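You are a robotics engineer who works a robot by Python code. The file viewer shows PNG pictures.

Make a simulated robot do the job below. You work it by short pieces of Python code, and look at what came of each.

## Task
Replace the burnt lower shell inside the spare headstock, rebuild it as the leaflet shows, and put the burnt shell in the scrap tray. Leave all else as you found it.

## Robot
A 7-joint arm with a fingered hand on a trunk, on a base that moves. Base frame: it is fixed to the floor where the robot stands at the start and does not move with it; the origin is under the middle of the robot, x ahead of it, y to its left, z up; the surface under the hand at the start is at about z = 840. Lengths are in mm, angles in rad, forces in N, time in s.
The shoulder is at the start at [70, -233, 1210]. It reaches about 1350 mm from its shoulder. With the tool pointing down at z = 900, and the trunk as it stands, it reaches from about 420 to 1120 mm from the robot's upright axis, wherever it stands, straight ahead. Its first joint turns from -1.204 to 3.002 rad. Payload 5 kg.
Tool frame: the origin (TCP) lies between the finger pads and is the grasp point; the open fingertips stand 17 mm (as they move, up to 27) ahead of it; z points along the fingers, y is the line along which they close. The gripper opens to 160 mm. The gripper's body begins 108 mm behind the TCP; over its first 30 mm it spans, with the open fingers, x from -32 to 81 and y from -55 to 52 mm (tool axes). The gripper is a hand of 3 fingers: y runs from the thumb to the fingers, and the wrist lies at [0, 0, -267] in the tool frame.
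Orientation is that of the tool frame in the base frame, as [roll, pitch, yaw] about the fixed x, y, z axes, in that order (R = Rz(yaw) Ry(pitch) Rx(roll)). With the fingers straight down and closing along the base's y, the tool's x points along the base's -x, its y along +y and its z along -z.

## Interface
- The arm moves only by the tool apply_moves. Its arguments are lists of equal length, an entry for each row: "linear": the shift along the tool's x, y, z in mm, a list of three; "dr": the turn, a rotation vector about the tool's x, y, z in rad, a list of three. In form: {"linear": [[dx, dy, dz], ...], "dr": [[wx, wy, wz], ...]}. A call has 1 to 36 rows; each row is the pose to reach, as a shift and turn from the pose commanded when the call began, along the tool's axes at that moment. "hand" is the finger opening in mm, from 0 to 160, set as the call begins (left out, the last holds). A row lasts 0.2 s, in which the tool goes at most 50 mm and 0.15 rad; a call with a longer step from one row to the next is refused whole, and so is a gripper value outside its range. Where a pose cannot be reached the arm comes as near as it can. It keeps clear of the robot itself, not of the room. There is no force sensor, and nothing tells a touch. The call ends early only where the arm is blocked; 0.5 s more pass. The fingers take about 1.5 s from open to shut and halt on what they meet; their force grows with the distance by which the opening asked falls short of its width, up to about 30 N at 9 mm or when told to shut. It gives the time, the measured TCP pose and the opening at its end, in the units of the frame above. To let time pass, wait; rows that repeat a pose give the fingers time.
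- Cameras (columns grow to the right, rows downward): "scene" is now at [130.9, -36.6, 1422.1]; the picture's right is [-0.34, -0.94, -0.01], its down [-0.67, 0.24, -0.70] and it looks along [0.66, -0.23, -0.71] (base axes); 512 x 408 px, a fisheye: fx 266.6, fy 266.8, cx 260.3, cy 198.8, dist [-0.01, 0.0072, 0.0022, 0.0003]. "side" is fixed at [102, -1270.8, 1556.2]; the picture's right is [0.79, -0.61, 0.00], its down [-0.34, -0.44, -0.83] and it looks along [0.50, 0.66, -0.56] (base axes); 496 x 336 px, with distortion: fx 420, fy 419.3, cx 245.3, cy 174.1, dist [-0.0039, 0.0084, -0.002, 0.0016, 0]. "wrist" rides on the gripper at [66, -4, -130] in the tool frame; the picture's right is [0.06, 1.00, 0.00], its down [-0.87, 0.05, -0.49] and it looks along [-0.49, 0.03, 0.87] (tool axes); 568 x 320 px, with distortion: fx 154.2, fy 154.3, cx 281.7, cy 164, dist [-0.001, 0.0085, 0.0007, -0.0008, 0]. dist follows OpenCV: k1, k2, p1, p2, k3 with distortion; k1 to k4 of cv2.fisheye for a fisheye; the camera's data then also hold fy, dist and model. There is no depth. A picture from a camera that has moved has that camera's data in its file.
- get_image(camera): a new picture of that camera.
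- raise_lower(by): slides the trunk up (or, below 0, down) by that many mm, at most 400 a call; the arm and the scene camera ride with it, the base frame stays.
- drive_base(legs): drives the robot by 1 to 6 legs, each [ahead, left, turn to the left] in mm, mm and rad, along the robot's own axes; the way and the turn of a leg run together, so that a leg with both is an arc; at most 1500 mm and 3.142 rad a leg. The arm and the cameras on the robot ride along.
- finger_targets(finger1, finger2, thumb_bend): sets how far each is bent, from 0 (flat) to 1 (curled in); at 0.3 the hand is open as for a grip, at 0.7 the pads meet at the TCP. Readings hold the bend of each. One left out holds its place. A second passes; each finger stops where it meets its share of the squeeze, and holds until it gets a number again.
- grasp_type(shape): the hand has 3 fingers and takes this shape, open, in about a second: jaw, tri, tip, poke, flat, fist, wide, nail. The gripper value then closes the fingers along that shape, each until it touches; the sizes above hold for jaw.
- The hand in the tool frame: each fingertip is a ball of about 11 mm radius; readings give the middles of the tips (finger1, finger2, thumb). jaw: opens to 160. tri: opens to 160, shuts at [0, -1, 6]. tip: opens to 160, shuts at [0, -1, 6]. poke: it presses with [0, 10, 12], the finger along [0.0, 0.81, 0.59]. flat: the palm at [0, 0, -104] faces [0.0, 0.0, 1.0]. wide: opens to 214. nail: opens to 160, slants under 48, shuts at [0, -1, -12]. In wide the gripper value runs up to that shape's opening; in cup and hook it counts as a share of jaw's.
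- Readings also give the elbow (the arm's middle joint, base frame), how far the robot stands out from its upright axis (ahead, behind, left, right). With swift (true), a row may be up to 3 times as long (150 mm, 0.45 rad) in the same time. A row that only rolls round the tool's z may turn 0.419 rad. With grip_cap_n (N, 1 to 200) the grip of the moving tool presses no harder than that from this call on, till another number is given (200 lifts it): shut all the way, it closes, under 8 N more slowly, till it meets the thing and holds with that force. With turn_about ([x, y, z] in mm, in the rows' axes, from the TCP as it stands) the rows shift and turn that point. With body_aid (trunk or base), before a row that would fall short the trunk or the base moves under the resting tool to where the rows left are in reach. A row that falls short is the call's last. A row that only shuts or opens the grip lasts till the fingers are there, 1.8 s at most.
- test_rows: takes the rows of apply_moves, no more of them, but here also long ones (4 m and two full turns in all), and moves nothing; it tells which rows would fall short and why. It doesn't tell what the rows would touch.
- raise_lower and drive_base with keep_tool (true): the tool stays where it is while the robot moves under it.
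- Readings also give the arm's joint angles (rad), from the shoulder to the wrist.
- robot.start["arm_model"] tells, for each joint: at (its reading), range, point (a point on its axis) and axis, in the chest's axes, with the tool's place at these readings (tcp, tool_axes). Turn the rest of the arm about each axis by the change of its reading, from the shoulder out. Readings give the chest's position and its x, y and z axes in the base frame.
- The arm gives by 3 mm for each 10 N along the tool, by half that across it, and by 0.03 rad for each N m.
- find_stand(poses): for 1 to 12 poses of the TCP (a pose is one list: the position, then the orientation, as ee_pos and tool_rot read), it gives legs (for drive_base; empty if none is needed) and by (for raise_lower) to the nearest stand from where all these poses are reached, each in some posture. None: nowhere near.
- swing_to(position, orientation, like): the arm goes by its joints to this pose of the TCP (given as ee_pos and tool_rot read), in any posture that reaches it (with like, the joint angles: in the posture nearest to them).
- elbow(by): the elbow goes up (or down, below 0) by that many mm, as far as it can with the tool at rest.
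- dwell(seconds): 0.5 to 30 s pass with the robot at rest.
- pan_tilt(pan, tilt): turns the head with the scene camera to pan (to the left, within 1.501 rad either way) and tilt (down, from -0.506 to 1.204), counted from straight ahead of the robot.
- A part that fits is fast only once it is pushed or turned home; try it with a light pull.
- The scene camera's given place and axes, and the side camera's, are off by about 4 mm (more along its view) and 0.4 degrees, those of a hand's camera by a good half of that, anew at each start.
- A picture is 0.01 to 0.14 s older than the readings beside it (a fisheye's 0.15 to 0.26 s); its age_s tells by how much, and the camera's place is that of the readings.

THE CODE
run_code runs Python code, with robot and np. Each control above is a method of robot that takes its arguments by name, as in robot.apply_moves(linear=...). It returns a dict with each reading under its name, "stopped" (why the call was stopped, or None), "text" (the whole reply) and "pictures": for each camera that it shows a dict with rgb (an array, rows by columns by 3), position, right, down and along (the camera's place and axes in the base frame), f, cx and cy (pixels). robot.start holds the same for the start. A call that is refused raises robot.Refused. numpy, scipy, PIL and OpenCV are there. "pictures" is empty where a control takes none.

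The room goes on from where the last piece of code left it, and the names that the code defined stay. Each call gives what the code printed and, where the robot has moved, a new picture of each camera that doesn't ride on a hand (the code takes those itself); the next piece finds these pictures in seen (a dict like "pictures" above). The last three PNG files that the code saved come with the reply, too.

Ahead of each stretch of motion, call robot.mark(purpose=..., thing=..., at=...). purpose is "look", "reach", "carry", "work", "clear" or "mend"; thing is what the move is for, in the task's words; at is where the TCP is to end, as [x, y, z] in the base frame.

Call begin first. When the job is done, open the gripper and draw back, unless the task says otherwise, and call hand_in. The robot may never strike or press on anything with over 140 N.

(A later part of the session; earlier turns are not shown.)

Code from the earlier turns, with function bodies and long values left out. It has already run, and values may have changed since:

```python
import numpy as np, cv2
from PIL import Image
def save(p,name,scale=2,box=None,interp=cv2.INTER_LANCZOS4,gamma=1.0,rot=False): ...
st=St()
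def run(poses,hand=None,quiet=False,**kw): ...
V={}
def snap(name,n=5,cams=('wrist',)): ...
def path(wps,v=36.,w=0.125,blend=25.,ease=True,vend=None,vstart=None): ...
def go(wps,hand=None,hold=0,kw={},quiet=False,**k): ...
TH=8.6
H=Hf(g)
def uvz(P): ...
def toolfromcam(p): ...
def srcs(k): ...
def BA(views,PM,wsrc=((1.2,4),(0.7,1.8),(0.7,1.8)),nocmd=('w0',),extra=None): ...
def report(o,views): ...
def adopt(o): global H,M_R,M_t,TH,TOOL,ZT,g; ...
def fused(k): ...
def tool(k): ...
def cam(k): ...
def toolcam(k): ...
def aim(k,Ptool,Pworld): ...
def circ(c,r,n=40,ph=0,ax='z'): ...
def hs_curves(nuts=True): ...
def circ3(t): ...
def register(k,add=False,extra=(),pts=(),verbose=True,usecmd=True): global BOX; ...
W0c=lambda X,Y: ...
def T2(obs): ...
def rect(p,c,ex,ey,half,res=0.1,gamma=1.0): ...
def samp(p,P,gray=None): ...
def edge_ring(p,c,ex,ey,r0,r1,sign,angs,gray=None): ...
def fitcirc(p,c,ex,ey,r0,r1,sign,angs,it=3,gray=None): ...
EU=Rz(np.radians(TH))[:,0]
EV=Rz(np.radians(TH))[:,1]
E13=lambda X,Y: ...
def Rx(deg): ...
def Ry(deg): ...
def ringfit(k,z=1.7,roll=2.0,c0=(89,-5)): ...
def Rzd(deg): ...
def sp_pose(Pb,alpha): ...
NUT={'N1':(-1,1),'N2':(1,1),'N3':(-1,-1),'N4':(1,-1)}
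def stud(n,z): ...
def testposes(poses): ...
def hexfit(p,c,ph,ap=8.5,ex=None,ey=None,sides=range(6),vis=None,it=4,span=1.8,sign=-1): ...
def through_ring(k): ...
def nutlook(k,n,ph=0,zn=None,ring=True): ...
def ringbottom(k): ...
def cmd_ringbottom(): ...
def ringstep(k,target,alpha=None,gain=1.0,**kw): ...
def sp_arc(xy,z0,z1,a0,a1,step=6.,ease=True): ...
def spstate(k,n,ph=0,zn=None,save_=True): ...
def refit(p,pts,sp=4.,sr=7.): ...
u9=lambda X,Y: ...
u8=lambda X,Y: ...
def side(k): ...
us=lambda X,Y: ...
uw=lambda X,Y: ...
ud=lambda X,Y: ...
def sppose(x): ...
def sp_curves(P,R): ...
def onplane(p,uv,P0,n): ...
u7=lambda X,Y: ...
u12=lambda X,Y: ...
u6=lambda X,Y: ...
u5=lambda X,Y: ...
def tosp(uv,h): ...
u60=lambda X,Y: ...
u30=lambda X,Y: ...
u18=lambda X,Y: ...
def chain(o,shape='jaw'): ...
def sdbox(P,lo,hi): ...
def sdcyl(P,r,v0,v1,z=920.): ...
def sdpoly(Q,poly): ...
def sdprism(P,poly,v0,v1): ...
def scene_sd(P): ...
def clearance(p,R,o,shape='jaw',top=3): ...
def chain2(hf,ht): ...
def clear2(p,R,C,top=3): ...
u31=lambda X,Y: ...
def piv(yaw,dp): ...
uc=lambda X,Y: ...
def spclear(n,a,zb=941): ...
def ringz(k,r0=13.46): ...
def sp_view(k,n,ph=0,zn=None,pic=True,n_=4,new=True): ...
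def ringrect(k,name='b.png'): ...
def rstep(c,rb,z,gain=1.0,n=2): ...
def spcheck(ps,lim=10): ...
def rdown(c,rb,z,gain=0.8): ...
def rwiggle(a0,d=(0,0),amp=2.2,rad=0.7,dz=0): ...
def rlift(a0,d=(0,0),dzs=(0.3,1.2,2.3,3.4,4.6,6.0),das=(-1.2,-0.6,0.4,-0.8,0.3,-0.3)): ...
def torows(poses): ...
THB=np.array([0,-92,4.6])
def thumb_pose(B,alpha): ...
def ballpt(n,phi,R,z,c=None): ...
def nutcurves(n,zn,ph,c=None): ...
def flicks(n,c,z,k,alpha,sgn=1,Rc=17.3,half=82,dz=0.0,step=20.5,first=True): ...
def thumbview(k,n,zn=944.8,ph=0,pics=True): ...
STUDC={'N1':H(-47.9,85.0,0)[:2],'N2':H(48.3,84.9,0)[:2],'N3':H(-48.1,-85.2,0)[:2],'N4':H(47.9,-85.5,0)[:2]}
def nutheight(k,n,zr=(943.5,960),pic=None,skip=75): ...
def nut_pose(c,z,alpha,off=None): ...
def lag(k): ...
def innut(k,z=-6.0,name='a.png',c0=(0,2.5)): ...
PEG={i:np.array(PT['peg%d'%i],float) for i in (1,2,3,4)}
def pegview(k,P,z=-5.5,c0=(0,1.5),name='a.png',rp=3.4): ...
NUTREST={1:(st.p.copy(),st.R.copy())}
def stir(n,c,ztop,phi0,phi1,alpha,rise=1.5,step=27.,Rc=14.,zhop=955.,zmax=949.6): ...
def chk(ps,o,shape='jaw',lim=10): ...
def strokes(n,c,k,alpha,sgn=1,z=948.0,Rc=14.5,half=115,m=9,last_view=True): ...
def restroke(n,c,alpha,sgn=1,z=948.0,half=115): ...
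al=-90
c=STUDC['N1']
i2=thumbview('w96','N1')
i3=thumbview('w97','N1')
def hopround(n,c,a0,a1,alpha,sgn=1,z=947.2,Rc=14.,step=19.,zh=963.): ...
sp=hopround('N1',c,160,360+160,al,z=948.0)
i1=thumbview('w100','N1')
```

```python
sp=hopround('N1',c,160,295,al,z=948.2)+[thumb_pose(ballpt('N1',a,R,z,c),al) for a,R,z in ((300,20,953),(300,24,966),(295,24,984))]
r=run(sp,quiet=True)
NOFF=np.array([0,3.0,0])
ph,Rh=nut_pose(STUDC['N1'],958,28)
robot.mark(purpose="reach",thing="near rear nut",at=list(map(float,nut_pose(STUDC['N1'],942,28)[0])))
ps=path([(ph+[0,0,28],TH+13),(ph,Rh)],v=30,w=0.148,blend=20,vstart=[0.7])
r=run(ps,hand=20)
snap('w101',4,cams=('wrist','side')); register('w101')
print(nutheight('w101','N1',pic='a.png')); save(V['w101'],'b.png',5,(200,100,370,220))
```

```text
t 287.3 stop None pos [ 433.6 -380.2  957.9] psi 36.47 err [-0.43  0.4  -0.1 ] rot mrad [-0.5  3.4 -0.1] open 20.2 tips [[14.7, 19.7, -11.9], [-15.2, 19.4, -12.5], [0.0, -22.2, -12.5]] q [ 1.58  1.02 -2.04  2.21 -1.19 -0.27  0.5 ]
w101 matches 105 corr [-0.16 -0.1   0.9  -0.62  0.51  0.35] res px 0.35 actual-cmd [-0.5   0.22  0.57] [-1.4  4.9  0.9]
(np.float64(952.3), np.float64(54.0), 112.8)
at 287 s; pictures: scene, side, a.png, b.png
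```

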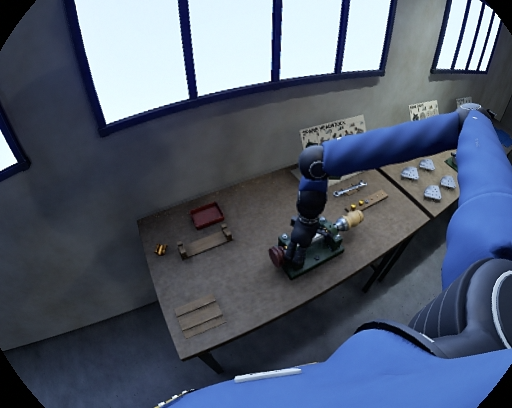

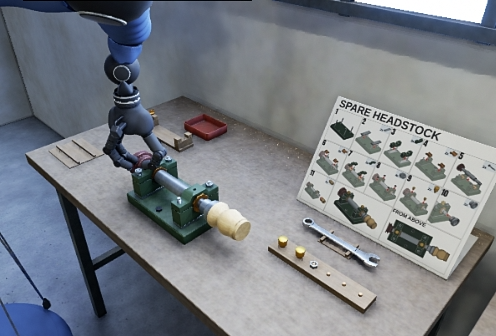

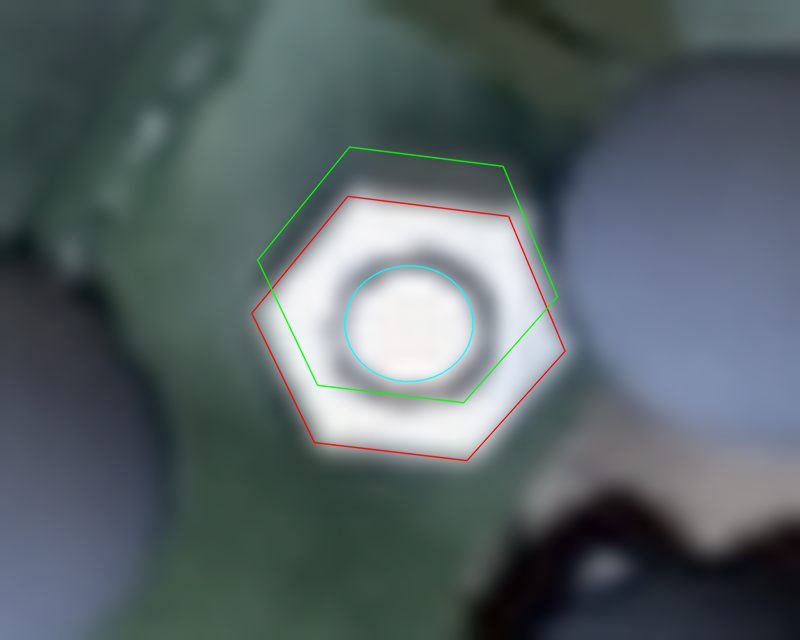

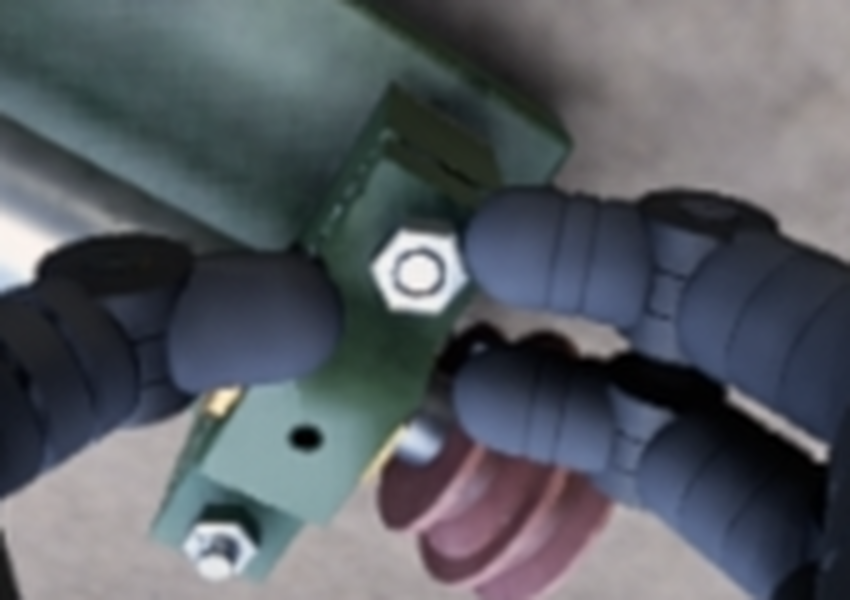

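```python
for a in (0,6,12,20): print(a,clearance(*nut_pose(STUDC['N1'],942,a),20,'nail',2),clearance(*nut_pose(STUDC['N1'],942,a),3,'nail',1))
ph,Rh=nut_pose(STUDC['N1'],941.6,12); ph=ph-lag('w101')*[0.7,0.7,0.3]
r=go([(ph,Rh)],v=8,quiet=True)
r=run([(ph,Rh)]*2,hand=0,grip_cap_n=8)
snap('w102',4,cams=('wrist','side')); register('w102')
robot.mark(purpose="work",thing="light pull on the near rear nut",at=list(map(float,ph+[0,0,4])))
r=run([(ph+[0,0,z],Rh) for z in (1.5,4)])
snap('w103',4,cams=('wrist','side')); register('w103')
S=np.r_[STUDC['N1'],951.2]
Image.fromarray(np.hstack([pegview('w102',S,-8.5,(0,3),None,4),pegview('w103',S,-8.5,(0,3),None,4)])).save('a.png')
```

```text
0 [(1.0, 'cap1', [-15.0, 21.0, -12.0]), (3.3, 'pulley', [-15.0, 47.0, -17.0])] [(0.9, 'cap1', [-15.0, 12.0, -12.0])]
6 [(2.8, 'cap1', [-15.0, 21.0, -12.0]), (5.7, 'pulley', [-15.0, 47.0, -17.0])] [(1.8, 'cap1', [-15.0, 12.0, -12.0])]
12 [(4.7, 'cap1', [-15.0, 15.0, -1.0]), (8.7, 'pulley', [-15.0, 47.0, -17.0])] [(2.9, 'cap1', [-15.0, 12.0, -12.0])]
20 [(4.7, 'cap1', [-15.0, 15.0, -1.0]), (12.7, 'pulley', [-15.0, 26.0, -13.0])] [(4.5, 'cap1', [-15.0, 12.0, -12.0])]
t 289.9 stop None pos [ 433.1 -381.2  941.1] psi 20.55 err [-0.54 -0.05 -0.33] rot mrad [-0.5  3.   1.1] open 7.1 tips [[15.0, 13.1, -11.4], [-14.8, 11.9, -12.0], [-0.1, -15.0, -13.7]] q [ 1.53  1.02 -2.03  2.19 -1.18 -0.29  0.76]
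w102 matches 157 corr [-0.53  0.44 -0.33 -0.5   1.25 -0.89] res px 0.4 actual-cmd [-0.26  0.32 -0.88] [-0.4  4.9 -0.6]
t 290.8 stop None pos [ 434.3 -381.5  945. ] psi 20.55 err [ 0.66 -0.35 -0.43] rot mrad [1.4 3.7 1.1] open 4.9 tips [[14.9, 11.9, -12.0], [-14.7, 10.6, -11.2], [-0.5, -14.3, -13.9]] q [ 1.54  1.02 -2.02  2.19 -1.19 -0.29  0.76]
w103 matches 154 corr [-0.01  0.72 -0.46 -0.66  0.62 -1.24] res px 0.37 actual-cmd [ 0.22  0.72 -0.76] [-0.1  4.1 -0.7]
peg top in tool [  0.19   2.89 -10.65]
peg top in tool [ 0.76  2.67 -6.53]
at 291 s; pictures: scene, side, a.png
```

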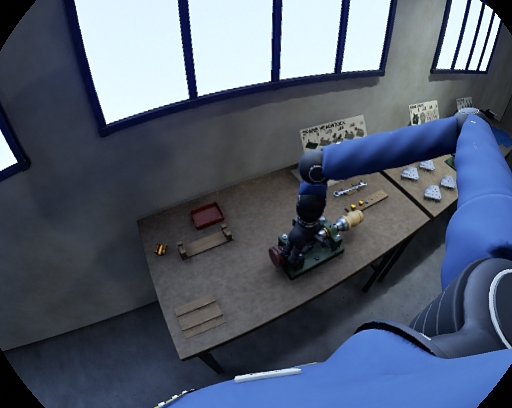

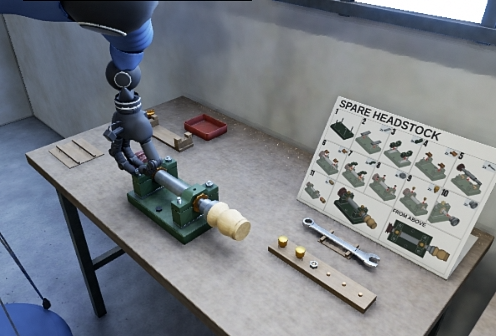

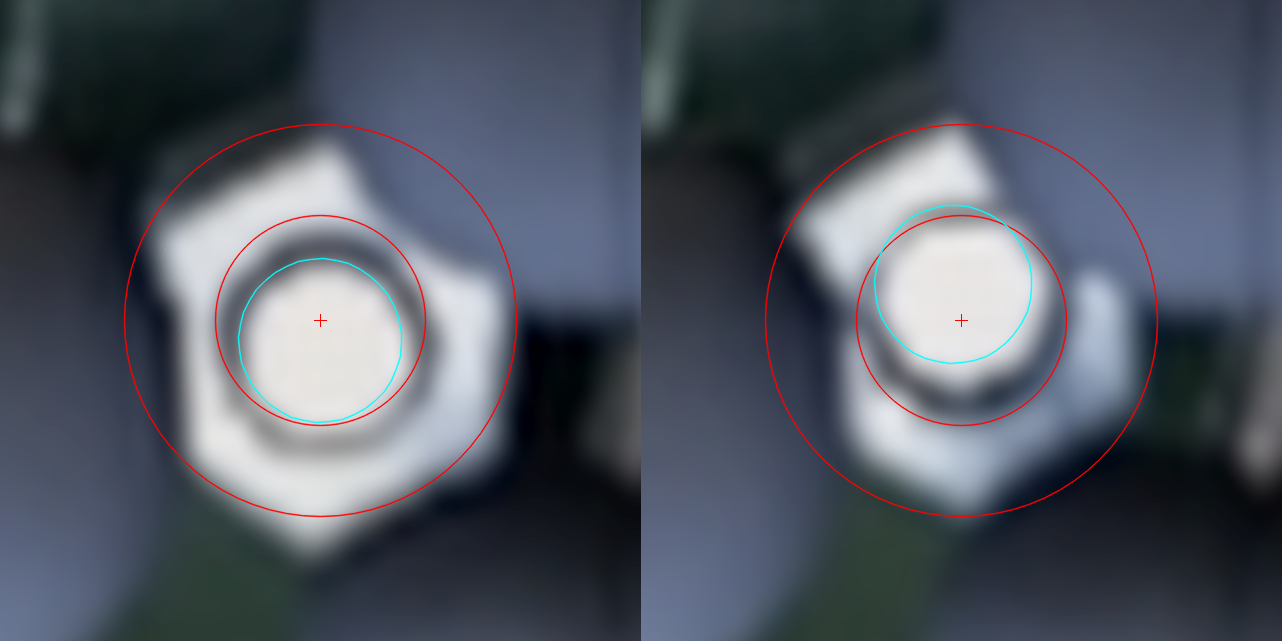

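```python
cc=(st.p+st.R@NOFF)[:2]; z0=st.p[2]
robot.mark(purpose="work",thing="turn the near rear nut off",at=list(map(float,st.p+[0,0,1])))
r=run([nut_pose(cc,z0+dz,a) for a,dz in ((17,-0.5),(25,-0.5),(33,-0.3),(41,0),(49,0.5),(54,1.5))])
snap('w104',4,cams=('wrist','side')); register('w104')
Image.fromarray(np.hstack([pegview('w103',S,-8.5,(0,3),None,4),pegview('w104',S,-8.5,(0,3),None,4)])).save('a.png')
```

```text
t 292.5 stop None pos [ 435.3 -378.1  947.2] psi 62.60 err [0.05 1.63 0.27] rot mrad [5.7 2.2 2.1] open 3.2 tips [[14.9, 11.9, -12.0], [-14.8, 11.6, -11.0], [-0.5, -14.3, -13.9]] q [ 1.61  1.01 -2.08  2.2  -1.16 -0.26  0.04]
w104 matches 120 corr [-0.43  0.33  0.42 -1.17 -0.14 -0.57] res px 0.27 actual-cmd [-0.58  0.61  0.7 ] [3.5 1.9 1.2]
peg top in tool [ 0.76  2.67 -6.53]
peg top in tool [ 0.29  2.6  -3.56]
at 292 s; pictures: scene, side, a.png
```

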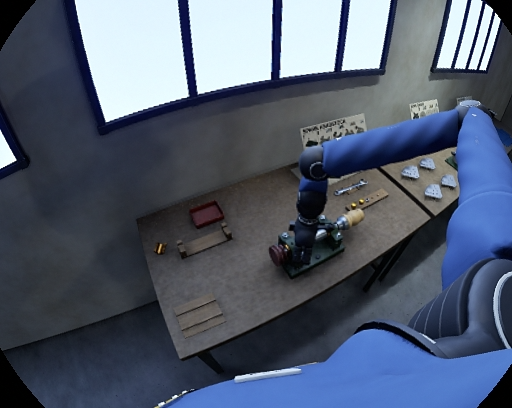

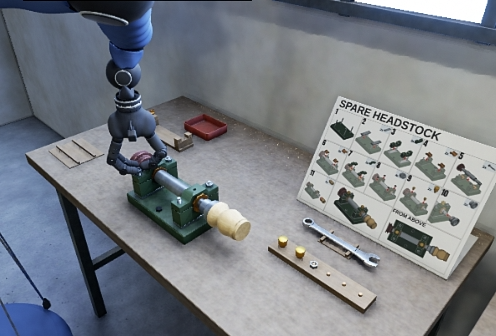

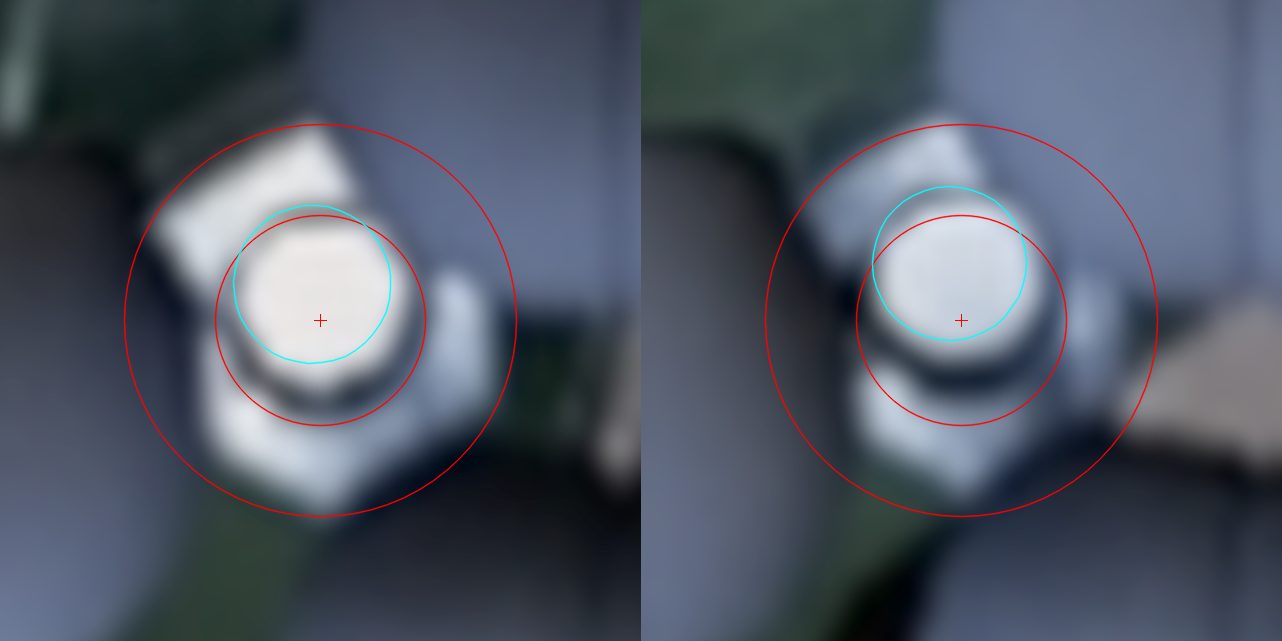

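```python
z0=st.p[2]; cc=cc+np.array([0,0.2])
robot.mark(purpose="carry",thing="near rear nut off its stud",at=list(map(float,st.p+[0,0,9])))
r=run([nut_pose(cc,z0+dz,a) for a,dz in ((59,0.6),(66,1.5),(73,2.6),(80,4),(86,6),(90,9))],grip_cap_n=6)
snap('w105',4,cams=('wrist','side')); register('w105')
Image.fromarray(np.hstack([pegview('w104',S,-6,(0,2),None,4),pegview('w105',S,-6,(0,2),None,4)])).save('a.png')
```

```text
t 294.1 stop None pos [ 435.1 -377.5  956.3] psi 98.53 err [-0.46  0.2   0.37] rot mrad [1.3 4.8 0.8] open 2.3 tips [[14.5, 12.6, -10.7], [-14.8, 11.6, -11.0], [0.8, -13.7, -13.1]] q [ 1.64  1.   -2.1   2.22 -1.17 -0.25 -0.56]
w105 matches 152 corr [-0.19  0.27 -0.25 -1.38 -0.14 -7.06] res px 0.35 actual-cmd [-0.78  0.25 -0.08] [-0.7  4.  -6.7]
peg top in tool [ 0.29  2.6  -3.56]
peg top in tool [0.38 2.6  4.66]
at 294 s; pictures: scene, side, a.png
```

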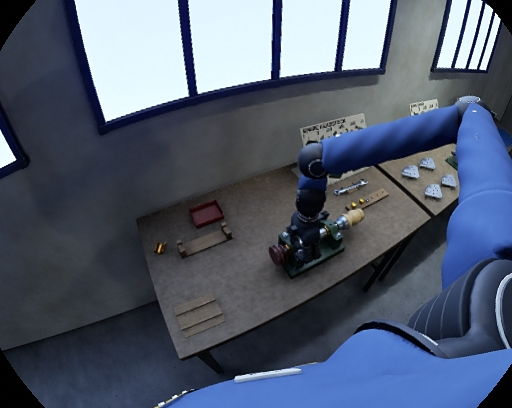

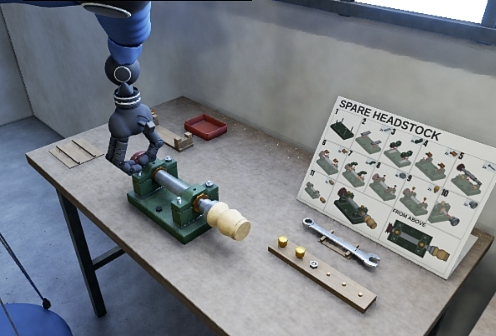

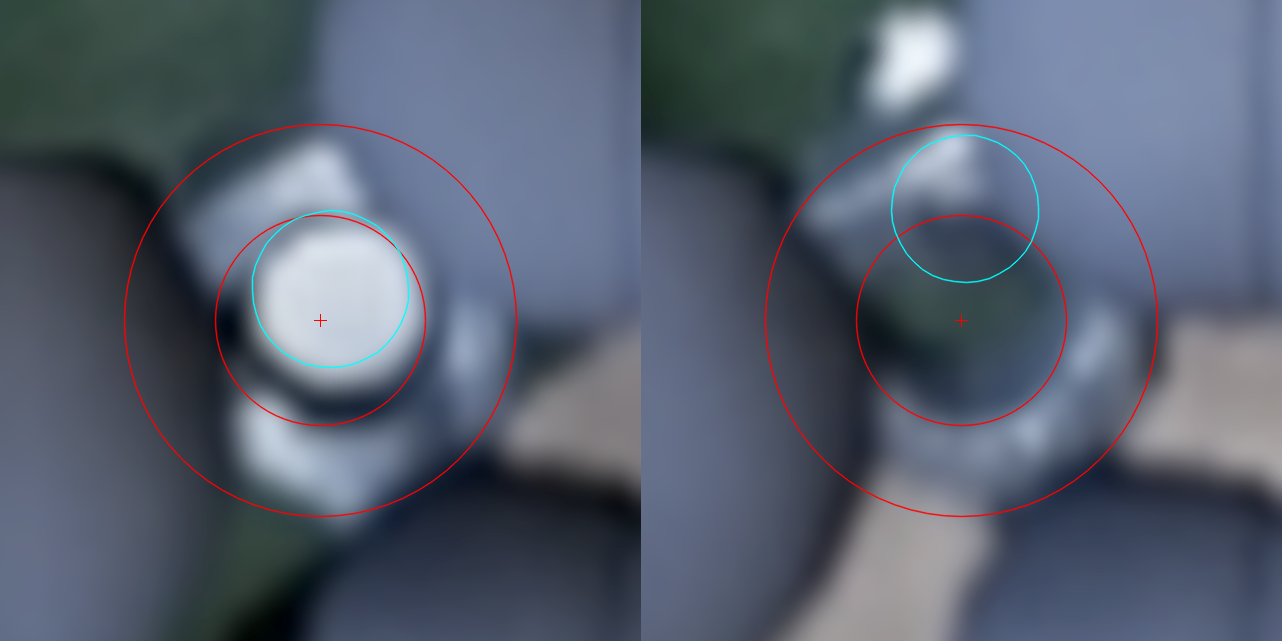

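```python
def to_peg(i,alpha,off,name,via,lagr=(1.0,0.3,-0.3)):
    ph,Rh=nut_pose(PEG[i],867.5,alpha,off); ph=ph-np.array(lagr)
    ps=path([(st.p+[0,0,35],st.R)]+via+[(ph+[0,0,50],Rh),(ph,Rh)],v=42,w=0.12,blend=25,vend=[0.65,0.35,0.16,0.06])
    chk(ps[2:],4,'nail',15); r=run(ps)
    snap(name,4,cams=('wrist','side')); register(name)
    pegview(name,PEG[i],-6,(0,1.8)); save(V[name],'b.png',8,(230,100,340,205))
robot.mark(purpose="carry",thing="near rear nut to the rack",at=list(map(float,nut_pose(PEG[2],858.5,90,(0,2))[0])))
to_peg(2,90,(0.2,1.7),'w106',[(H(60,-330,985),TH+90)])
```

```text
t 298.4 stop None pos [ 636.1 -874.5  868. ] psi 98.30 err [ 0.85 -0.15  0.2 ] rot mrad [-1.2  1.4 -3.2] open 1.9 tips [[14.9, 12.0, -12.1], [-14.8, 11.6, -11.0], [0.8, -13.7, -13.1]] q [ 1.49  1.06 -2.12  1.01 -1.    0.27 -1.68]
w106 matches 180 corr [ 0.62  0.57 -0.6   0.58 -0.51  0.2 ] res px 0.37 actual-cmd [ 1.14  0.01 -0.89] [ 0.4 -0.5 -1.9]
peg top in tool [-0.1   1.8   5.91]
at 298 s; pictures: scene, side, a.png, b.png
```

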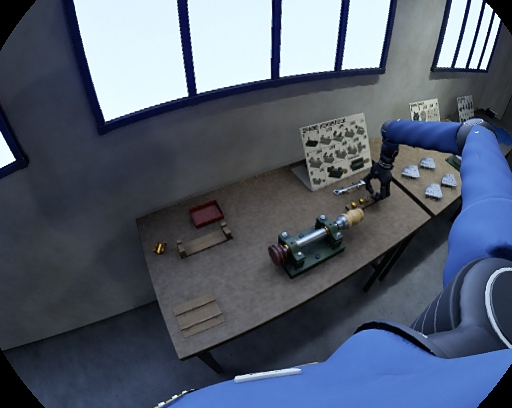

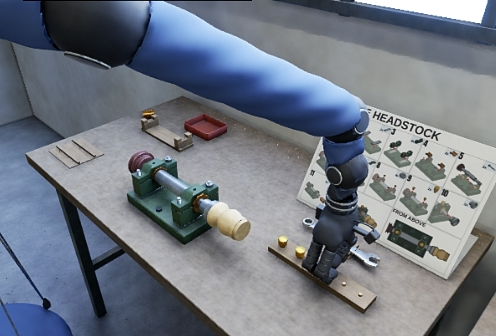

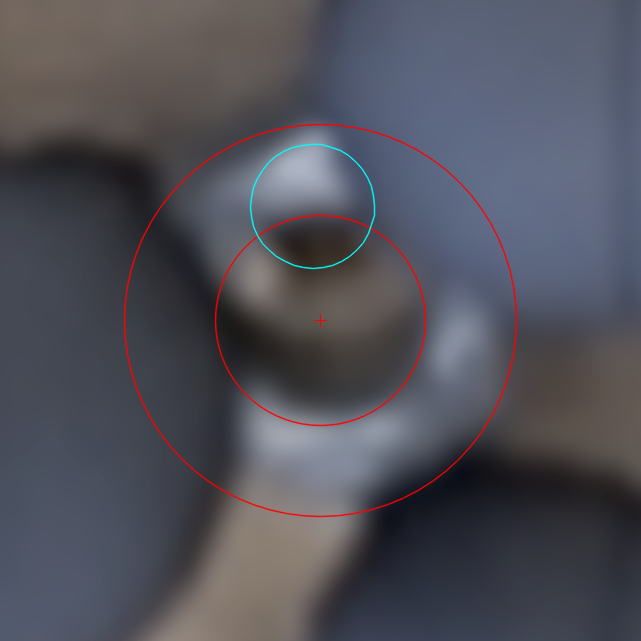

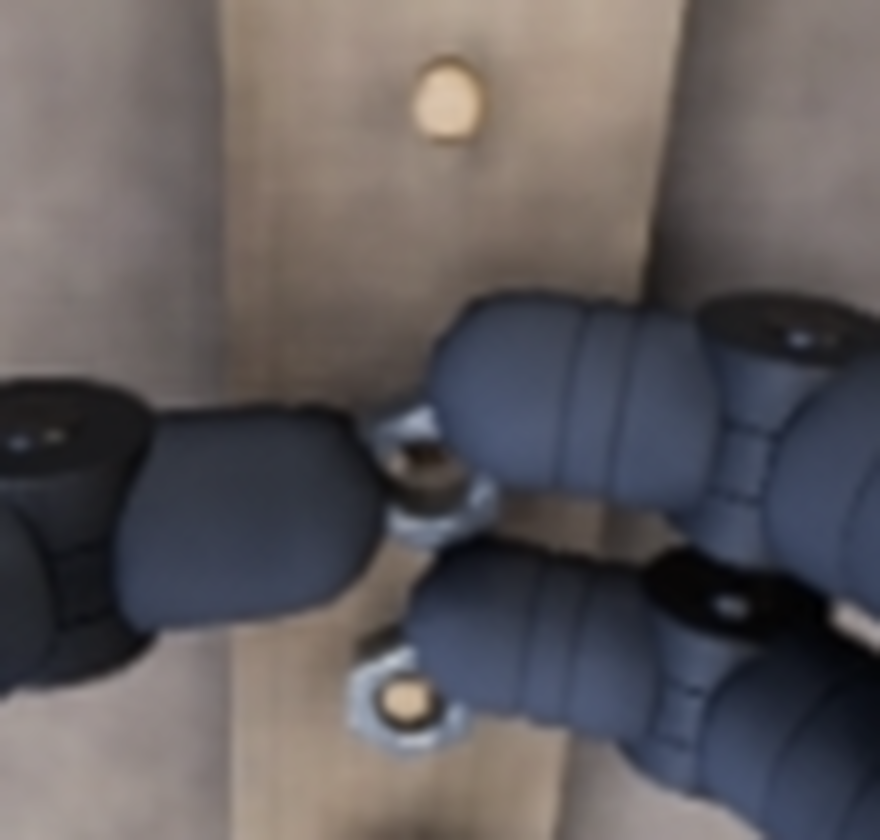

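```python
def set_on_peg(i,k,name,d=(0,0)):
    p=st.p+[0,0,858.6-tool(k)[0][2]]+st.R@np.r_[d,0]
    r=go([(p,st.R)],v=4,quiet=True)
    snap(name,3,cams=('wrist',)); register(name); i1=pegview(name,PEG[i],-6,(0,1.8),name='a.png')
    NUTREST[i]=(st.p.copy(),st.R.copy())
    robot.mark(purpose="clear",thing="nut on its peg",at=list(map(float,p+[0,0,60])))
    return run([(p+[0,0,z],st.R) for z in (0,1,8,25,55)],hand=18,grip_cap_n=10)
r=set_on_peg(2,'w106','w107',(-0.2,0))
snap('w108',3,cams=('wrist','side')); save(V['w108'],'b.png',8,(230,80,340,205))
al=90; c=STUDC['N4']
ph,Rh=thumb_pose(ballpt('N4',180+52,22.5,956,c),al)
robot.mark(purpose="reach",thing="far front nut",at=list(map(float,ph)))
ps=path([(H(55,-370,985),Rh),(H(-30,-200,1010),Rh),(ph+[0,-5,40],Rh),(ph,Rh)],v=40,blend=30,vstart=[0.8],vend=[0.6,0.3,0.15])
chk(ps,160); print(len(ps)); print([(uvz(p).round()) for p,R in ps[:5]])
```

```text
w107 matches 175 corr [ 0.94  0.71 -0.54 -0.33 -0.93  0.77] res px 0.42 actual-cmd [ 0.6  -0.06 -0.5 ] [-0.5 -1.5 -2.3]
peg top in tool [ 0.11  1.25 -2.02]
t 303.0 stop None pos [ 635.3 -873.6  915. ] psi 98.30 err [0.08 0.55 0.51] rot mrad [-1.2  1.4 -3.2] open 17.5 tips [[15.2, 18.8, -11.5], [-15.6, 19.5, -12.0], [-0.4, -20.8, -12.5]] q [ 1.56  1.1  -2.1   1.07 -1.08  0.24 -1.69]
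closest ((1.9, 'cap2', [0.0, -91.0, 5.0]), 12)
13
[array([  72., -415.,  936.]), array([  62., -390.,  964.]), array([  50., -360.,  985.]), array([  33., -326.,  992.]), array([  16., -291.,  997.])]
at 303 s; pictures: scene, side, a.png, b.png
```

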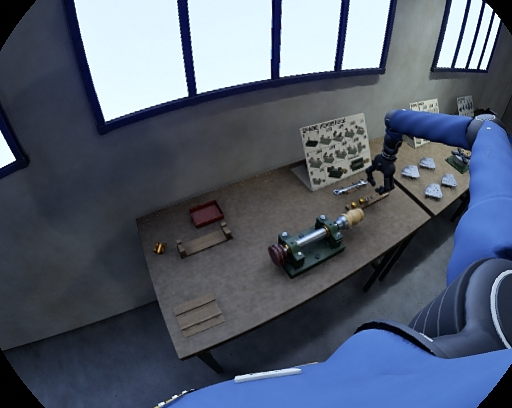

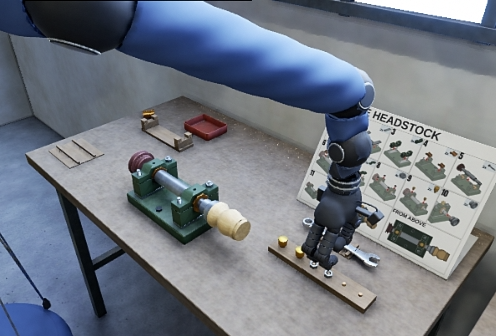

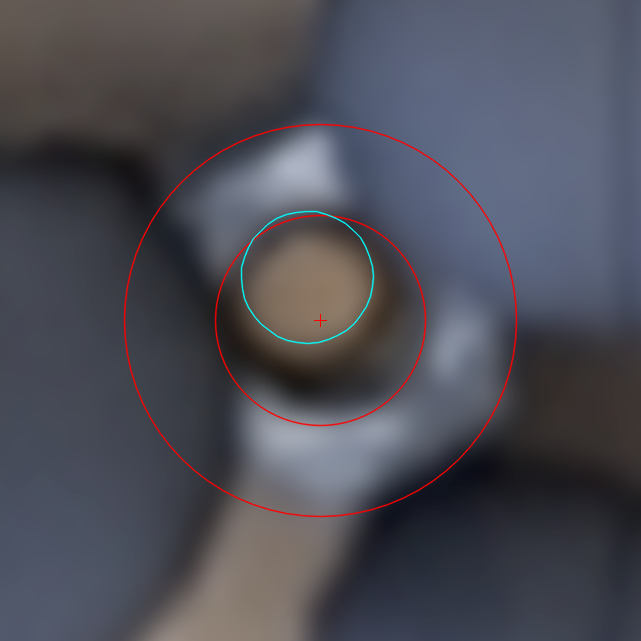

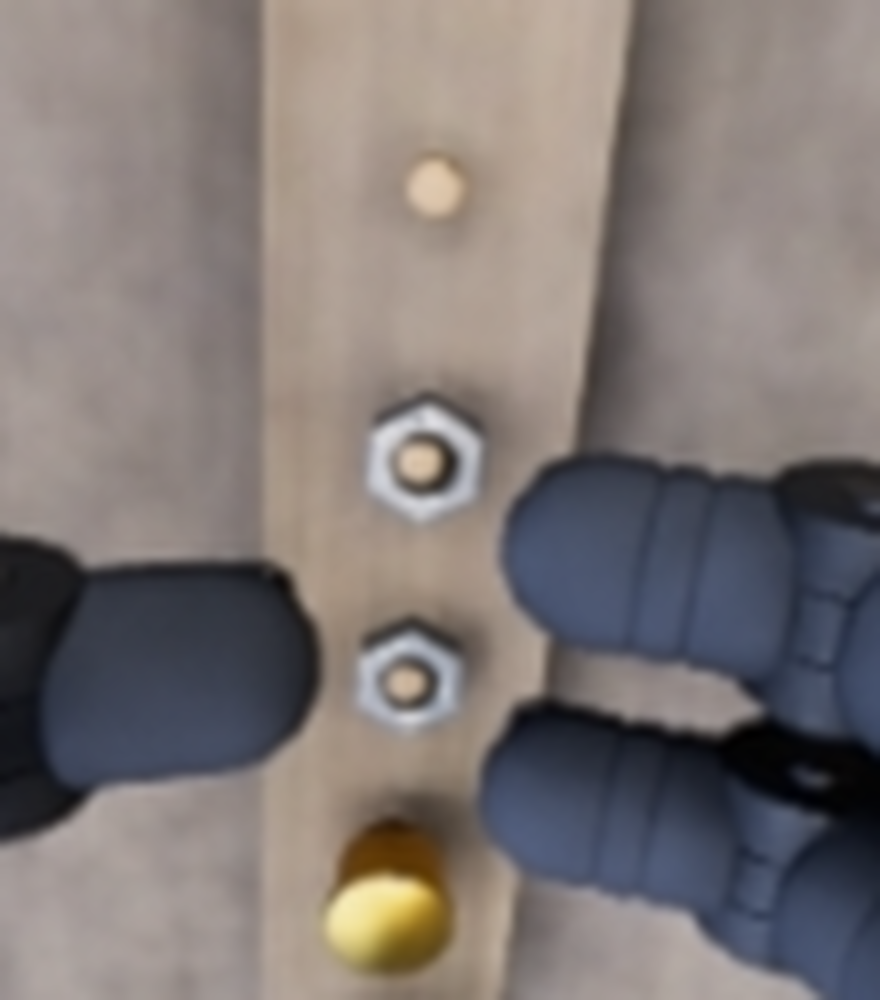

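```python
ph,Rh=thumb_pose(ballpt('N4',180+64,22,951.5,c),al)
ps=path([(H(55,-370,985),Rh),(H(-30,-200,1010),Rh),(ph+[0,-5,40],Rh),(ph,Rh)],v=40,blend=30,vstart=[0.8],vend=[0.6,0.3,0.15,0.06])
chk(ps,160)
r=run(ps,hand=160)
i1=thumbview('w109','N4')
b=uvz(tool('w109')[0]+tool('w109')[1]@THB)-uvz(st.p+st.R@THB); print('lag',b)
c=STUDC['N4']-0.5*(b[0]*EU+b[1]*EV)[:2]
sp=[thumb_pose(ballpt('N4',180+66,18.5,948.2,c),al)]+hopround('N4',c,66,360+160,al,z=947.3-0.5*b[2]); print(len(sp))
robot.mark(purpose="work",thing="spin the far front nut off its stud",at=list(map(float,sp[-1][0])))
r=run(sp)
i1=thumbview('w110','N4'); print(nutheight('w110','N4',pic='a.png'))
```

```text
closest ((2.2, 'cap2', [0.0, -92.0, 17.0]), 13)
t 306.4 stop None pos [ 454.1 -567.5  954.9] psi 98.30 err [-0.42 -0.26 -1.2 ] rot mrad [-1.2  1.4 -3.2] open 158.6 tips [[15.3, 90.6, 6.9], [-15.1, 90.1, 5.7], [0.1, -91.7, 5.0]] q [ 1.65  1.3  -2.08  2.03 -1.18 -0.17 -1.02]
w109 ball [  37.8 -106.1  950.9] R 23.3 phi 244 cmd [  38.3 -105.3  951.5] thumb [0.1, -91.7, 5.0]
lag [-0.45 -0.8  -0.57]
25
t 311.8 stop None pos [ 475.9 -548.4  951.7] psi 97.90 err [ 0.88  0.23 -0.49] rot mrad [  0.7  -4.5 -10.2] open 159.9 tips [[15.3, 90.6, 6.9], [-15.1, 90.1, 5.7], [0.1, -96.2, 2.4]] q [ 1.64  1.25 -2.06  2.01 -1.17 -0.17 -0.98]
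w110 ball [ 61.3 -91.  947.9] R 14.6 phi 336 cmd [ 61.3 -89.9 947.6] thumb [0.1, -96.2, 2.4]
(np.float64(946.9), np.float64(58.0), 77.0)
at 312 s; pictures: scene, side, a.png
```

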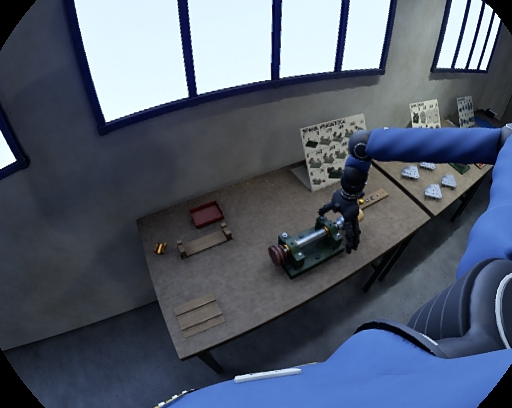

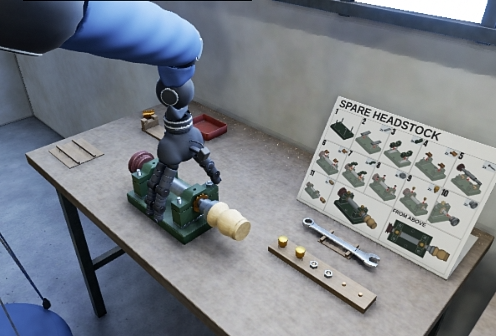

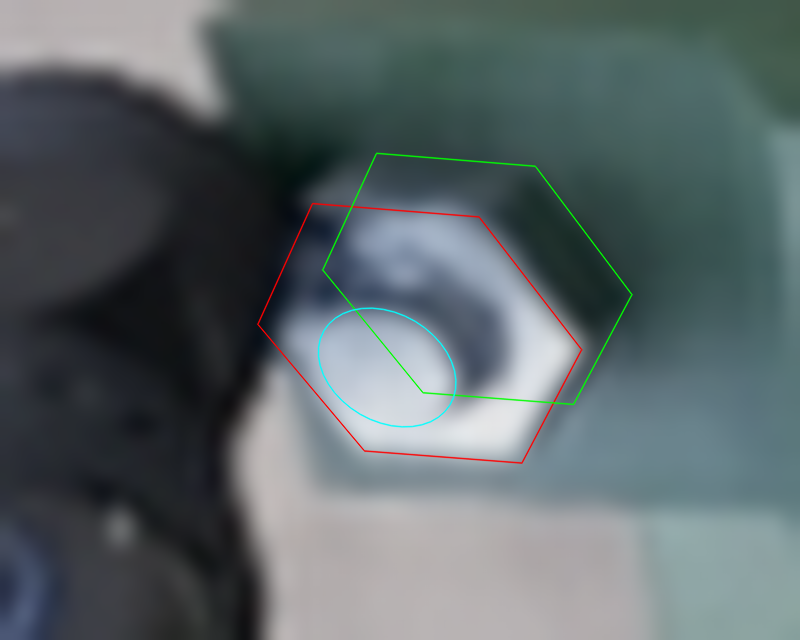

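```python
r=run(hopround('N4',c,160,720+160,al,z=947.9))
i1=thumbview('w111','N4'); print(nutheight('w111','N4',pic='a.png'))
```

```text
t 320.2 stop None pos [ 477.7 -549.   954.1] psi 98.07 err [ 2.68 -0.37  1.6 ] rot mrad [ 3.1 -7.2 -7.2] open 159.8 tips [[15.3, 90.6, 6.9], [-15.1, 90.1, 5.7], [0.2, -94.9, 4.1]] q [ 1.64  1.25 -2.06  2.01 -1.17 -0.17 -0.98]
w111 ball [ 62.5 -91.3 949.4] R 15.8 phi 337 cmd [ 61.3 -89.9 947.9] thumb [0.2, -94.9, 4.1]
(np.float64(948.5), np.float64(32.0), 90.8)
at 320 s; pictures: scene, side, a.png
```

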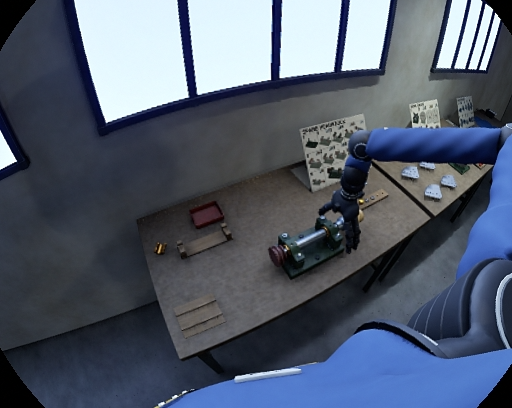

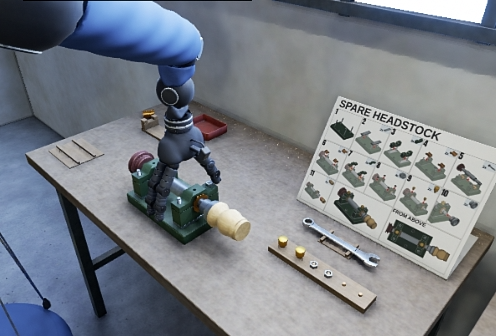

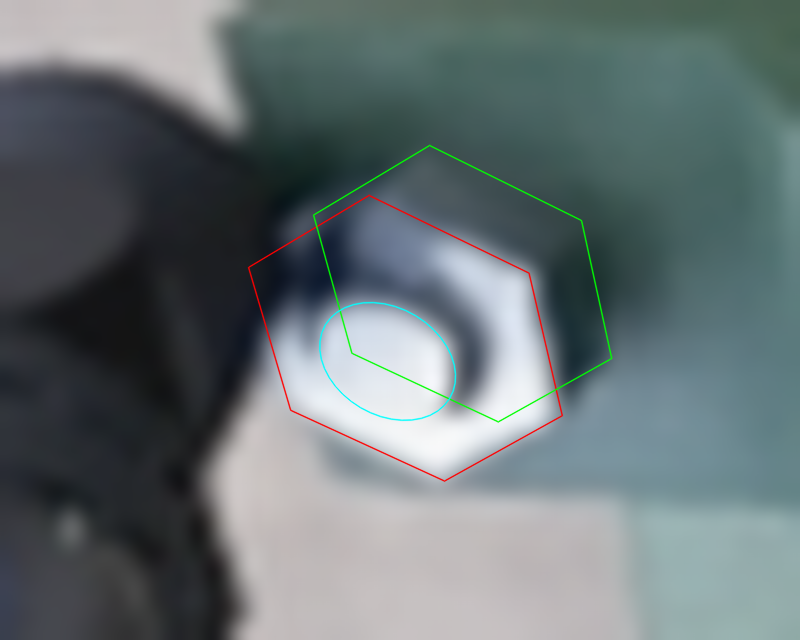

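```python
r=run(hopround('N4',c,160,720+160,al,z=948.2))
i1=thumbview('w112','N4'); print(nutheight('w112','N4',pic='a.png'))
```

```text
t 328.6 stop None pos [ 477.4 -550.6  953.5] psi 97.84 err [ 2.38 -1.97  0.7 ] rot mrad [ -1.6  -2.9 -11.2] open 159.4 tips [[15.3, 90.6, 6.9], [-15.1, 90.1, 5.7], [0.1, -94.0, 3.2]] q [ 1.64  1.25 -2.06  2.01 -1.17 -0.17 -0.98]
w112 ball [ 62.6 -92.8 949.7] R 16.6 phi 332 cmd [ 61.3 -89.9 948.2] thumb [0.1, -94.0, 3.2]
(np.float64(950.1), np.float64(50.0), 85.4)
at 329 s; pictures: scene, side, a.png
```

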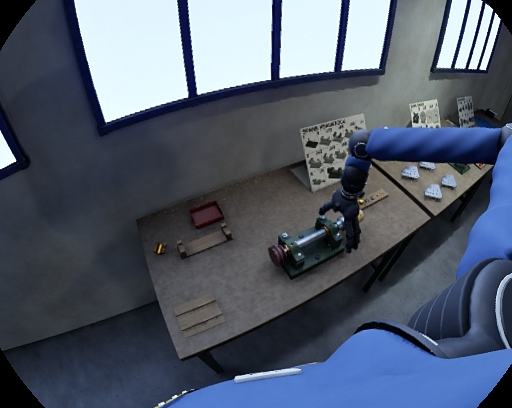

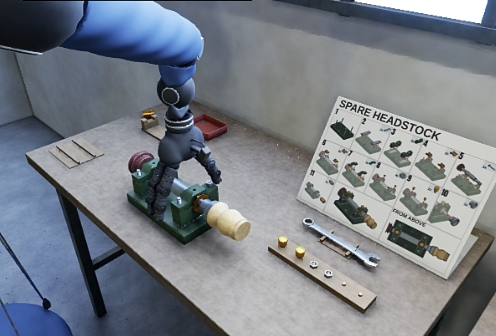

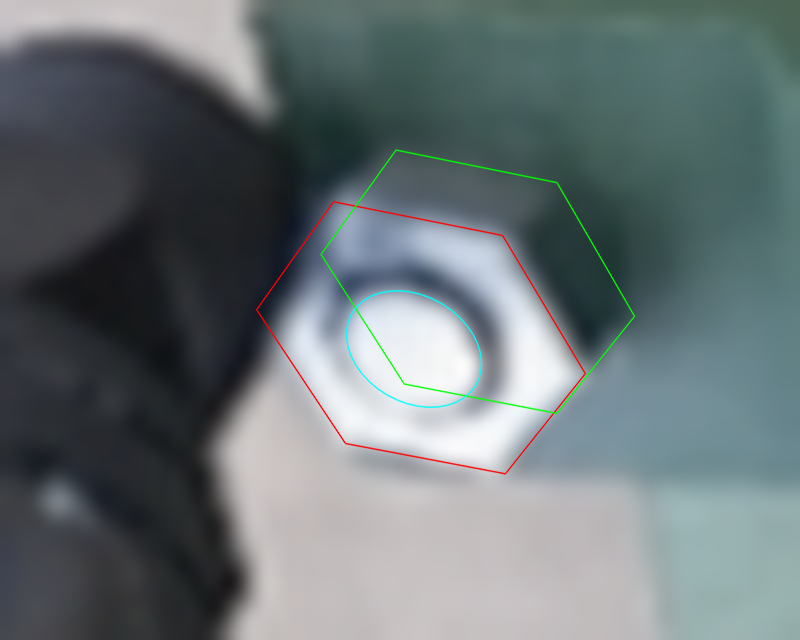

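```python
def leave_and_hover(n,c,al,a_grip,name,a0=160,a1=295,z=948.3):
    hump=0 if NUT[n][0]<0 else 180
    sp=hopround(n,c,a0,a1,al,z=z)+[thumb_pose(ballpt(n,hump+a,R,zz,c),al) for a,R,zz in ((300,20,953),(300,24,966),(295,24,984))]
    r=run(sp,quiet=True)
    ph,Rh=nut_pose(STUDC[n],958,a_grip)
    robot.mark(purpose="reach",thing="loose nut",at=list(map(float,nut_pose(STUDC[n],942,a_grip)[0])))
    ps=path([(ph+[0,0,28],TH+a_grip+15*np.sign(al-a_grip)),(ph,Rh)],v=30,w=0.148,blend=20,vstart=[0.7])
    r=run(ps,hand=20)
    snap(name,4,cams=('wrist','side')); register(name)
    o=nutheight(name,n,pic='a.png'); print(o); save(V[name],'b.png',5,(200,100,370,220)); return o
o=leave_and_hover('N4',c,90,-28,'w113',a1=360+295)
for a in (-50,-45,-40,-30,-20,-12,-6): print(a,clearance(*nut_pose(STUDC['N4'],942,a),20,'nail',1),clearance(*nut_pose(STUDC['N4'],942,a),3,'nail',1))
```

```text
t 339.1 stop None pos [ 552.4 -534.9  957.8] psi -19.46 err [ 1.26  0.63 -0.2 ] rot mrad [ 2.1 -1.8  1.1] open 19.6 tips [[15.0, 21.7, -10.8], [-14.8, 21.1, -11.3], [0.0, -22.5, -13.3]] q [ 1.57  1.14 -1.94  1.86 -1.21 -0.11  1.05]
w113 matches 368 corr [ 0.01  0.1  -0.06  0.93 -0.14  0.01] res px 0.26 actual-cmd [ 1.14  1.15 -0.27] [ 3.1 -2.2  1.9]
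(np.float64(951.1), np.float64(52.0), 91.2)
-50 [(-3.7, 'cap2', [0.0, -26.0, -14.0])] [(-1.4, 'cap2', [0.0, -28.0, -18.0])]
-45 [(-1.9, 'cap2', [0.0, -26.0, -14.0])] [(0.0, 'cap2', [0.0, -28.0, -18.0])]
-40 [(0.1, 'cap2', [0.0, -26.0, -14.0])] [(1.5, 'cap2', [0.0, -22.0, -16.0])]
-30 [(4.1, 'cap2', [0.0, -21.0, -12.0])] [(4.7, 'cap2', [15.0, 6.0, -1.0])]
-20 [(4.7, 'cap2', [15.0, 15.0, -1.0])] [(4.5, 'cap2', [15.0, 12.0, -12.0])]
-12 [(4.7, 'cap2', [15.0, 15.0, -1.0])] [(2.9, 'cap2', [15.0, 12.0, -12.0])]
-6 [(2.8, 'cap2', [15.0, 21.0, -12.0])] [(1.8, 'cap2', [15.0, 12.0, -12.0])]
at 339 s; pictures: scene, side, a.png, b.png
```

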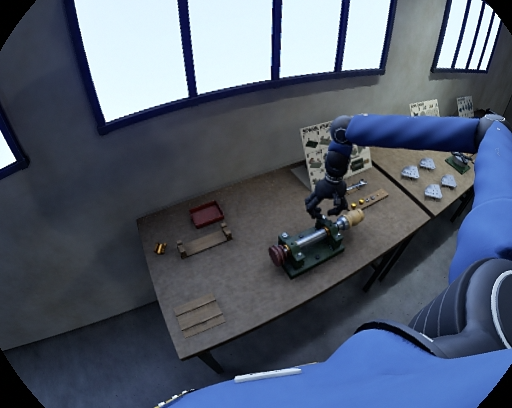

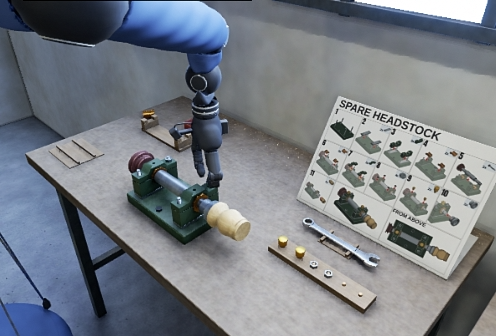

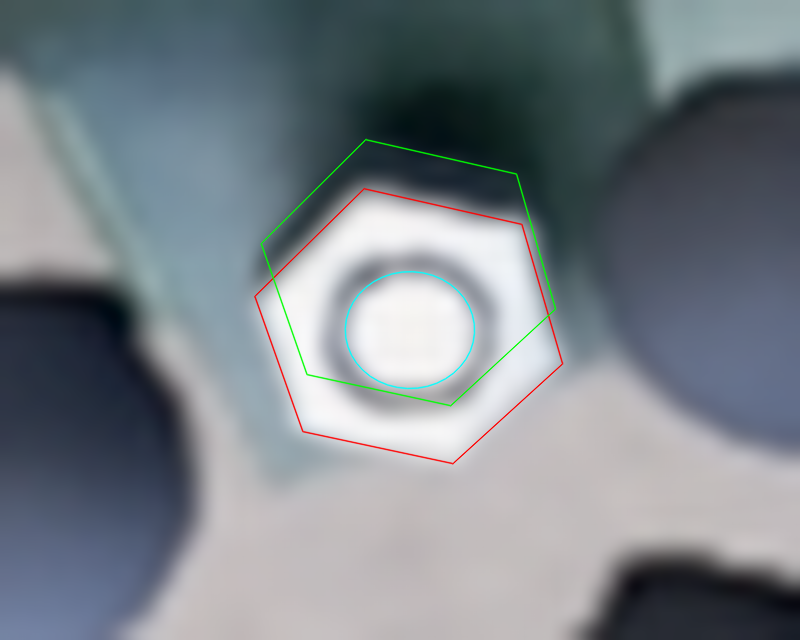

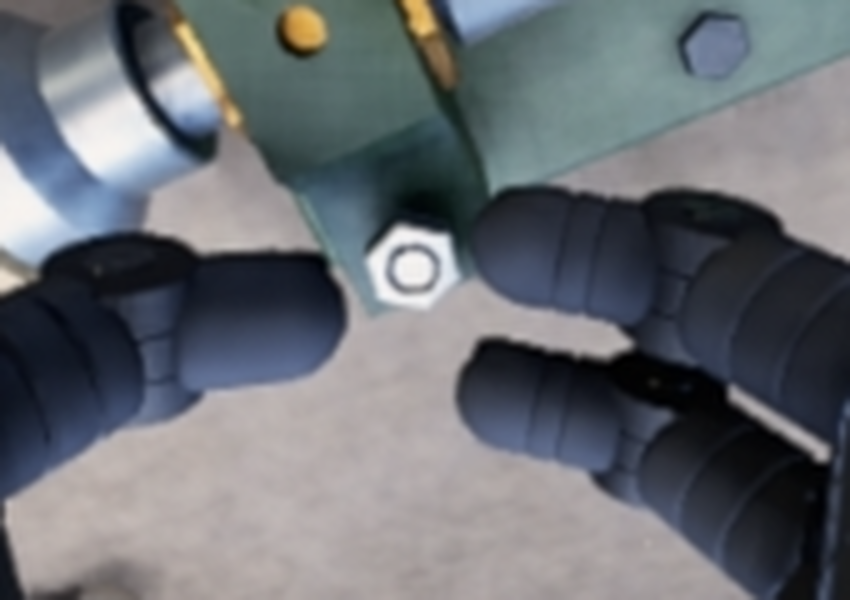

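```python
def take_nut(n,k,a,name,seq):
    ph,Rh=nut_pose(STUDC[n],941.8,a); ph=ph-lag(k)*[0.7,0.7,0.3]
    r=go([(ph,Rh)],v=8,quiet=True)
    r=run([(ph,Rh)]*2,hand=0,grip_cap_n=15)
    snap(name+'a',3); register(name+'a',verbose=False)
    cc=(st.p+st.R@NOFF)[:2]; z0=st.p[2]
    robot.mark(purpose="work",thing="light pull on the loose nut",at=list(map(float,ph+[0,0,seq[-1][1]])))
    ps=[nut_pose(cc,z0+dz,a+da) for da,dz in seq]; chk(ps,3,'nail',3)
    r=run(ps)
    snap(name,4,cams=('wrist','side')); register(name)
    S=np.r_[STUDC[n],951.2]
    Image.fromarray(np.hstack([pegview(name+'a',S,-8.5,(0,3),None,4),pegview(name,S,-8.5,(0,3),None,4)])).save('a.png')
take_nut('N4','w113',-16,'w114',[(4,0.4),(9,1.5),(14,3),(19,5)])
```

```text
t 341.9 stop None pos [ 551.6 -536.1  940.6] psi -7.48 err [ 0.65  0.38 -1.28] rot mrad [0.7 0.9 0.7] open 4.4 tips [[14.8, 11.2, -12.0], [-14.6, 12.0, -11.7], [0.1, -14.5, -14.3]] q [ 1.55  1.13 -1.96  1.85 -1.18 -0.12  0.83]
closest ((1.9, 'cap2', [15.0, 12.0, -12.0]), 2)
t 343.2 stop None pos [ 551.8 -535.1  947.3] psi 11.61 err [-0.14  1.34  0.42] rot mrad [-1.2  2.8  2.2] open 2.1 tips [[15.0, 9.9, -12.5], [-15.2, 13.3, -11.2], [0.1, -14.5, -14.3]] q [ 1.57  1.13 -1.98  1.85 -1.18 -0.12  0.5 ]
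w114 matches 169 corr [ 0.09 -0.29 -0.12  1.24  0.01 -1.67] res px 0.15 actual-cmd [-0.12  0.6  -0.04] [-0.7  2.9 -0.2]
peg top in tool [-0.73  3.3  -9.84]
peg top in tool [-0.93  3.02 -4.36]
at 343 s; pictures: scene, side, a.png
```

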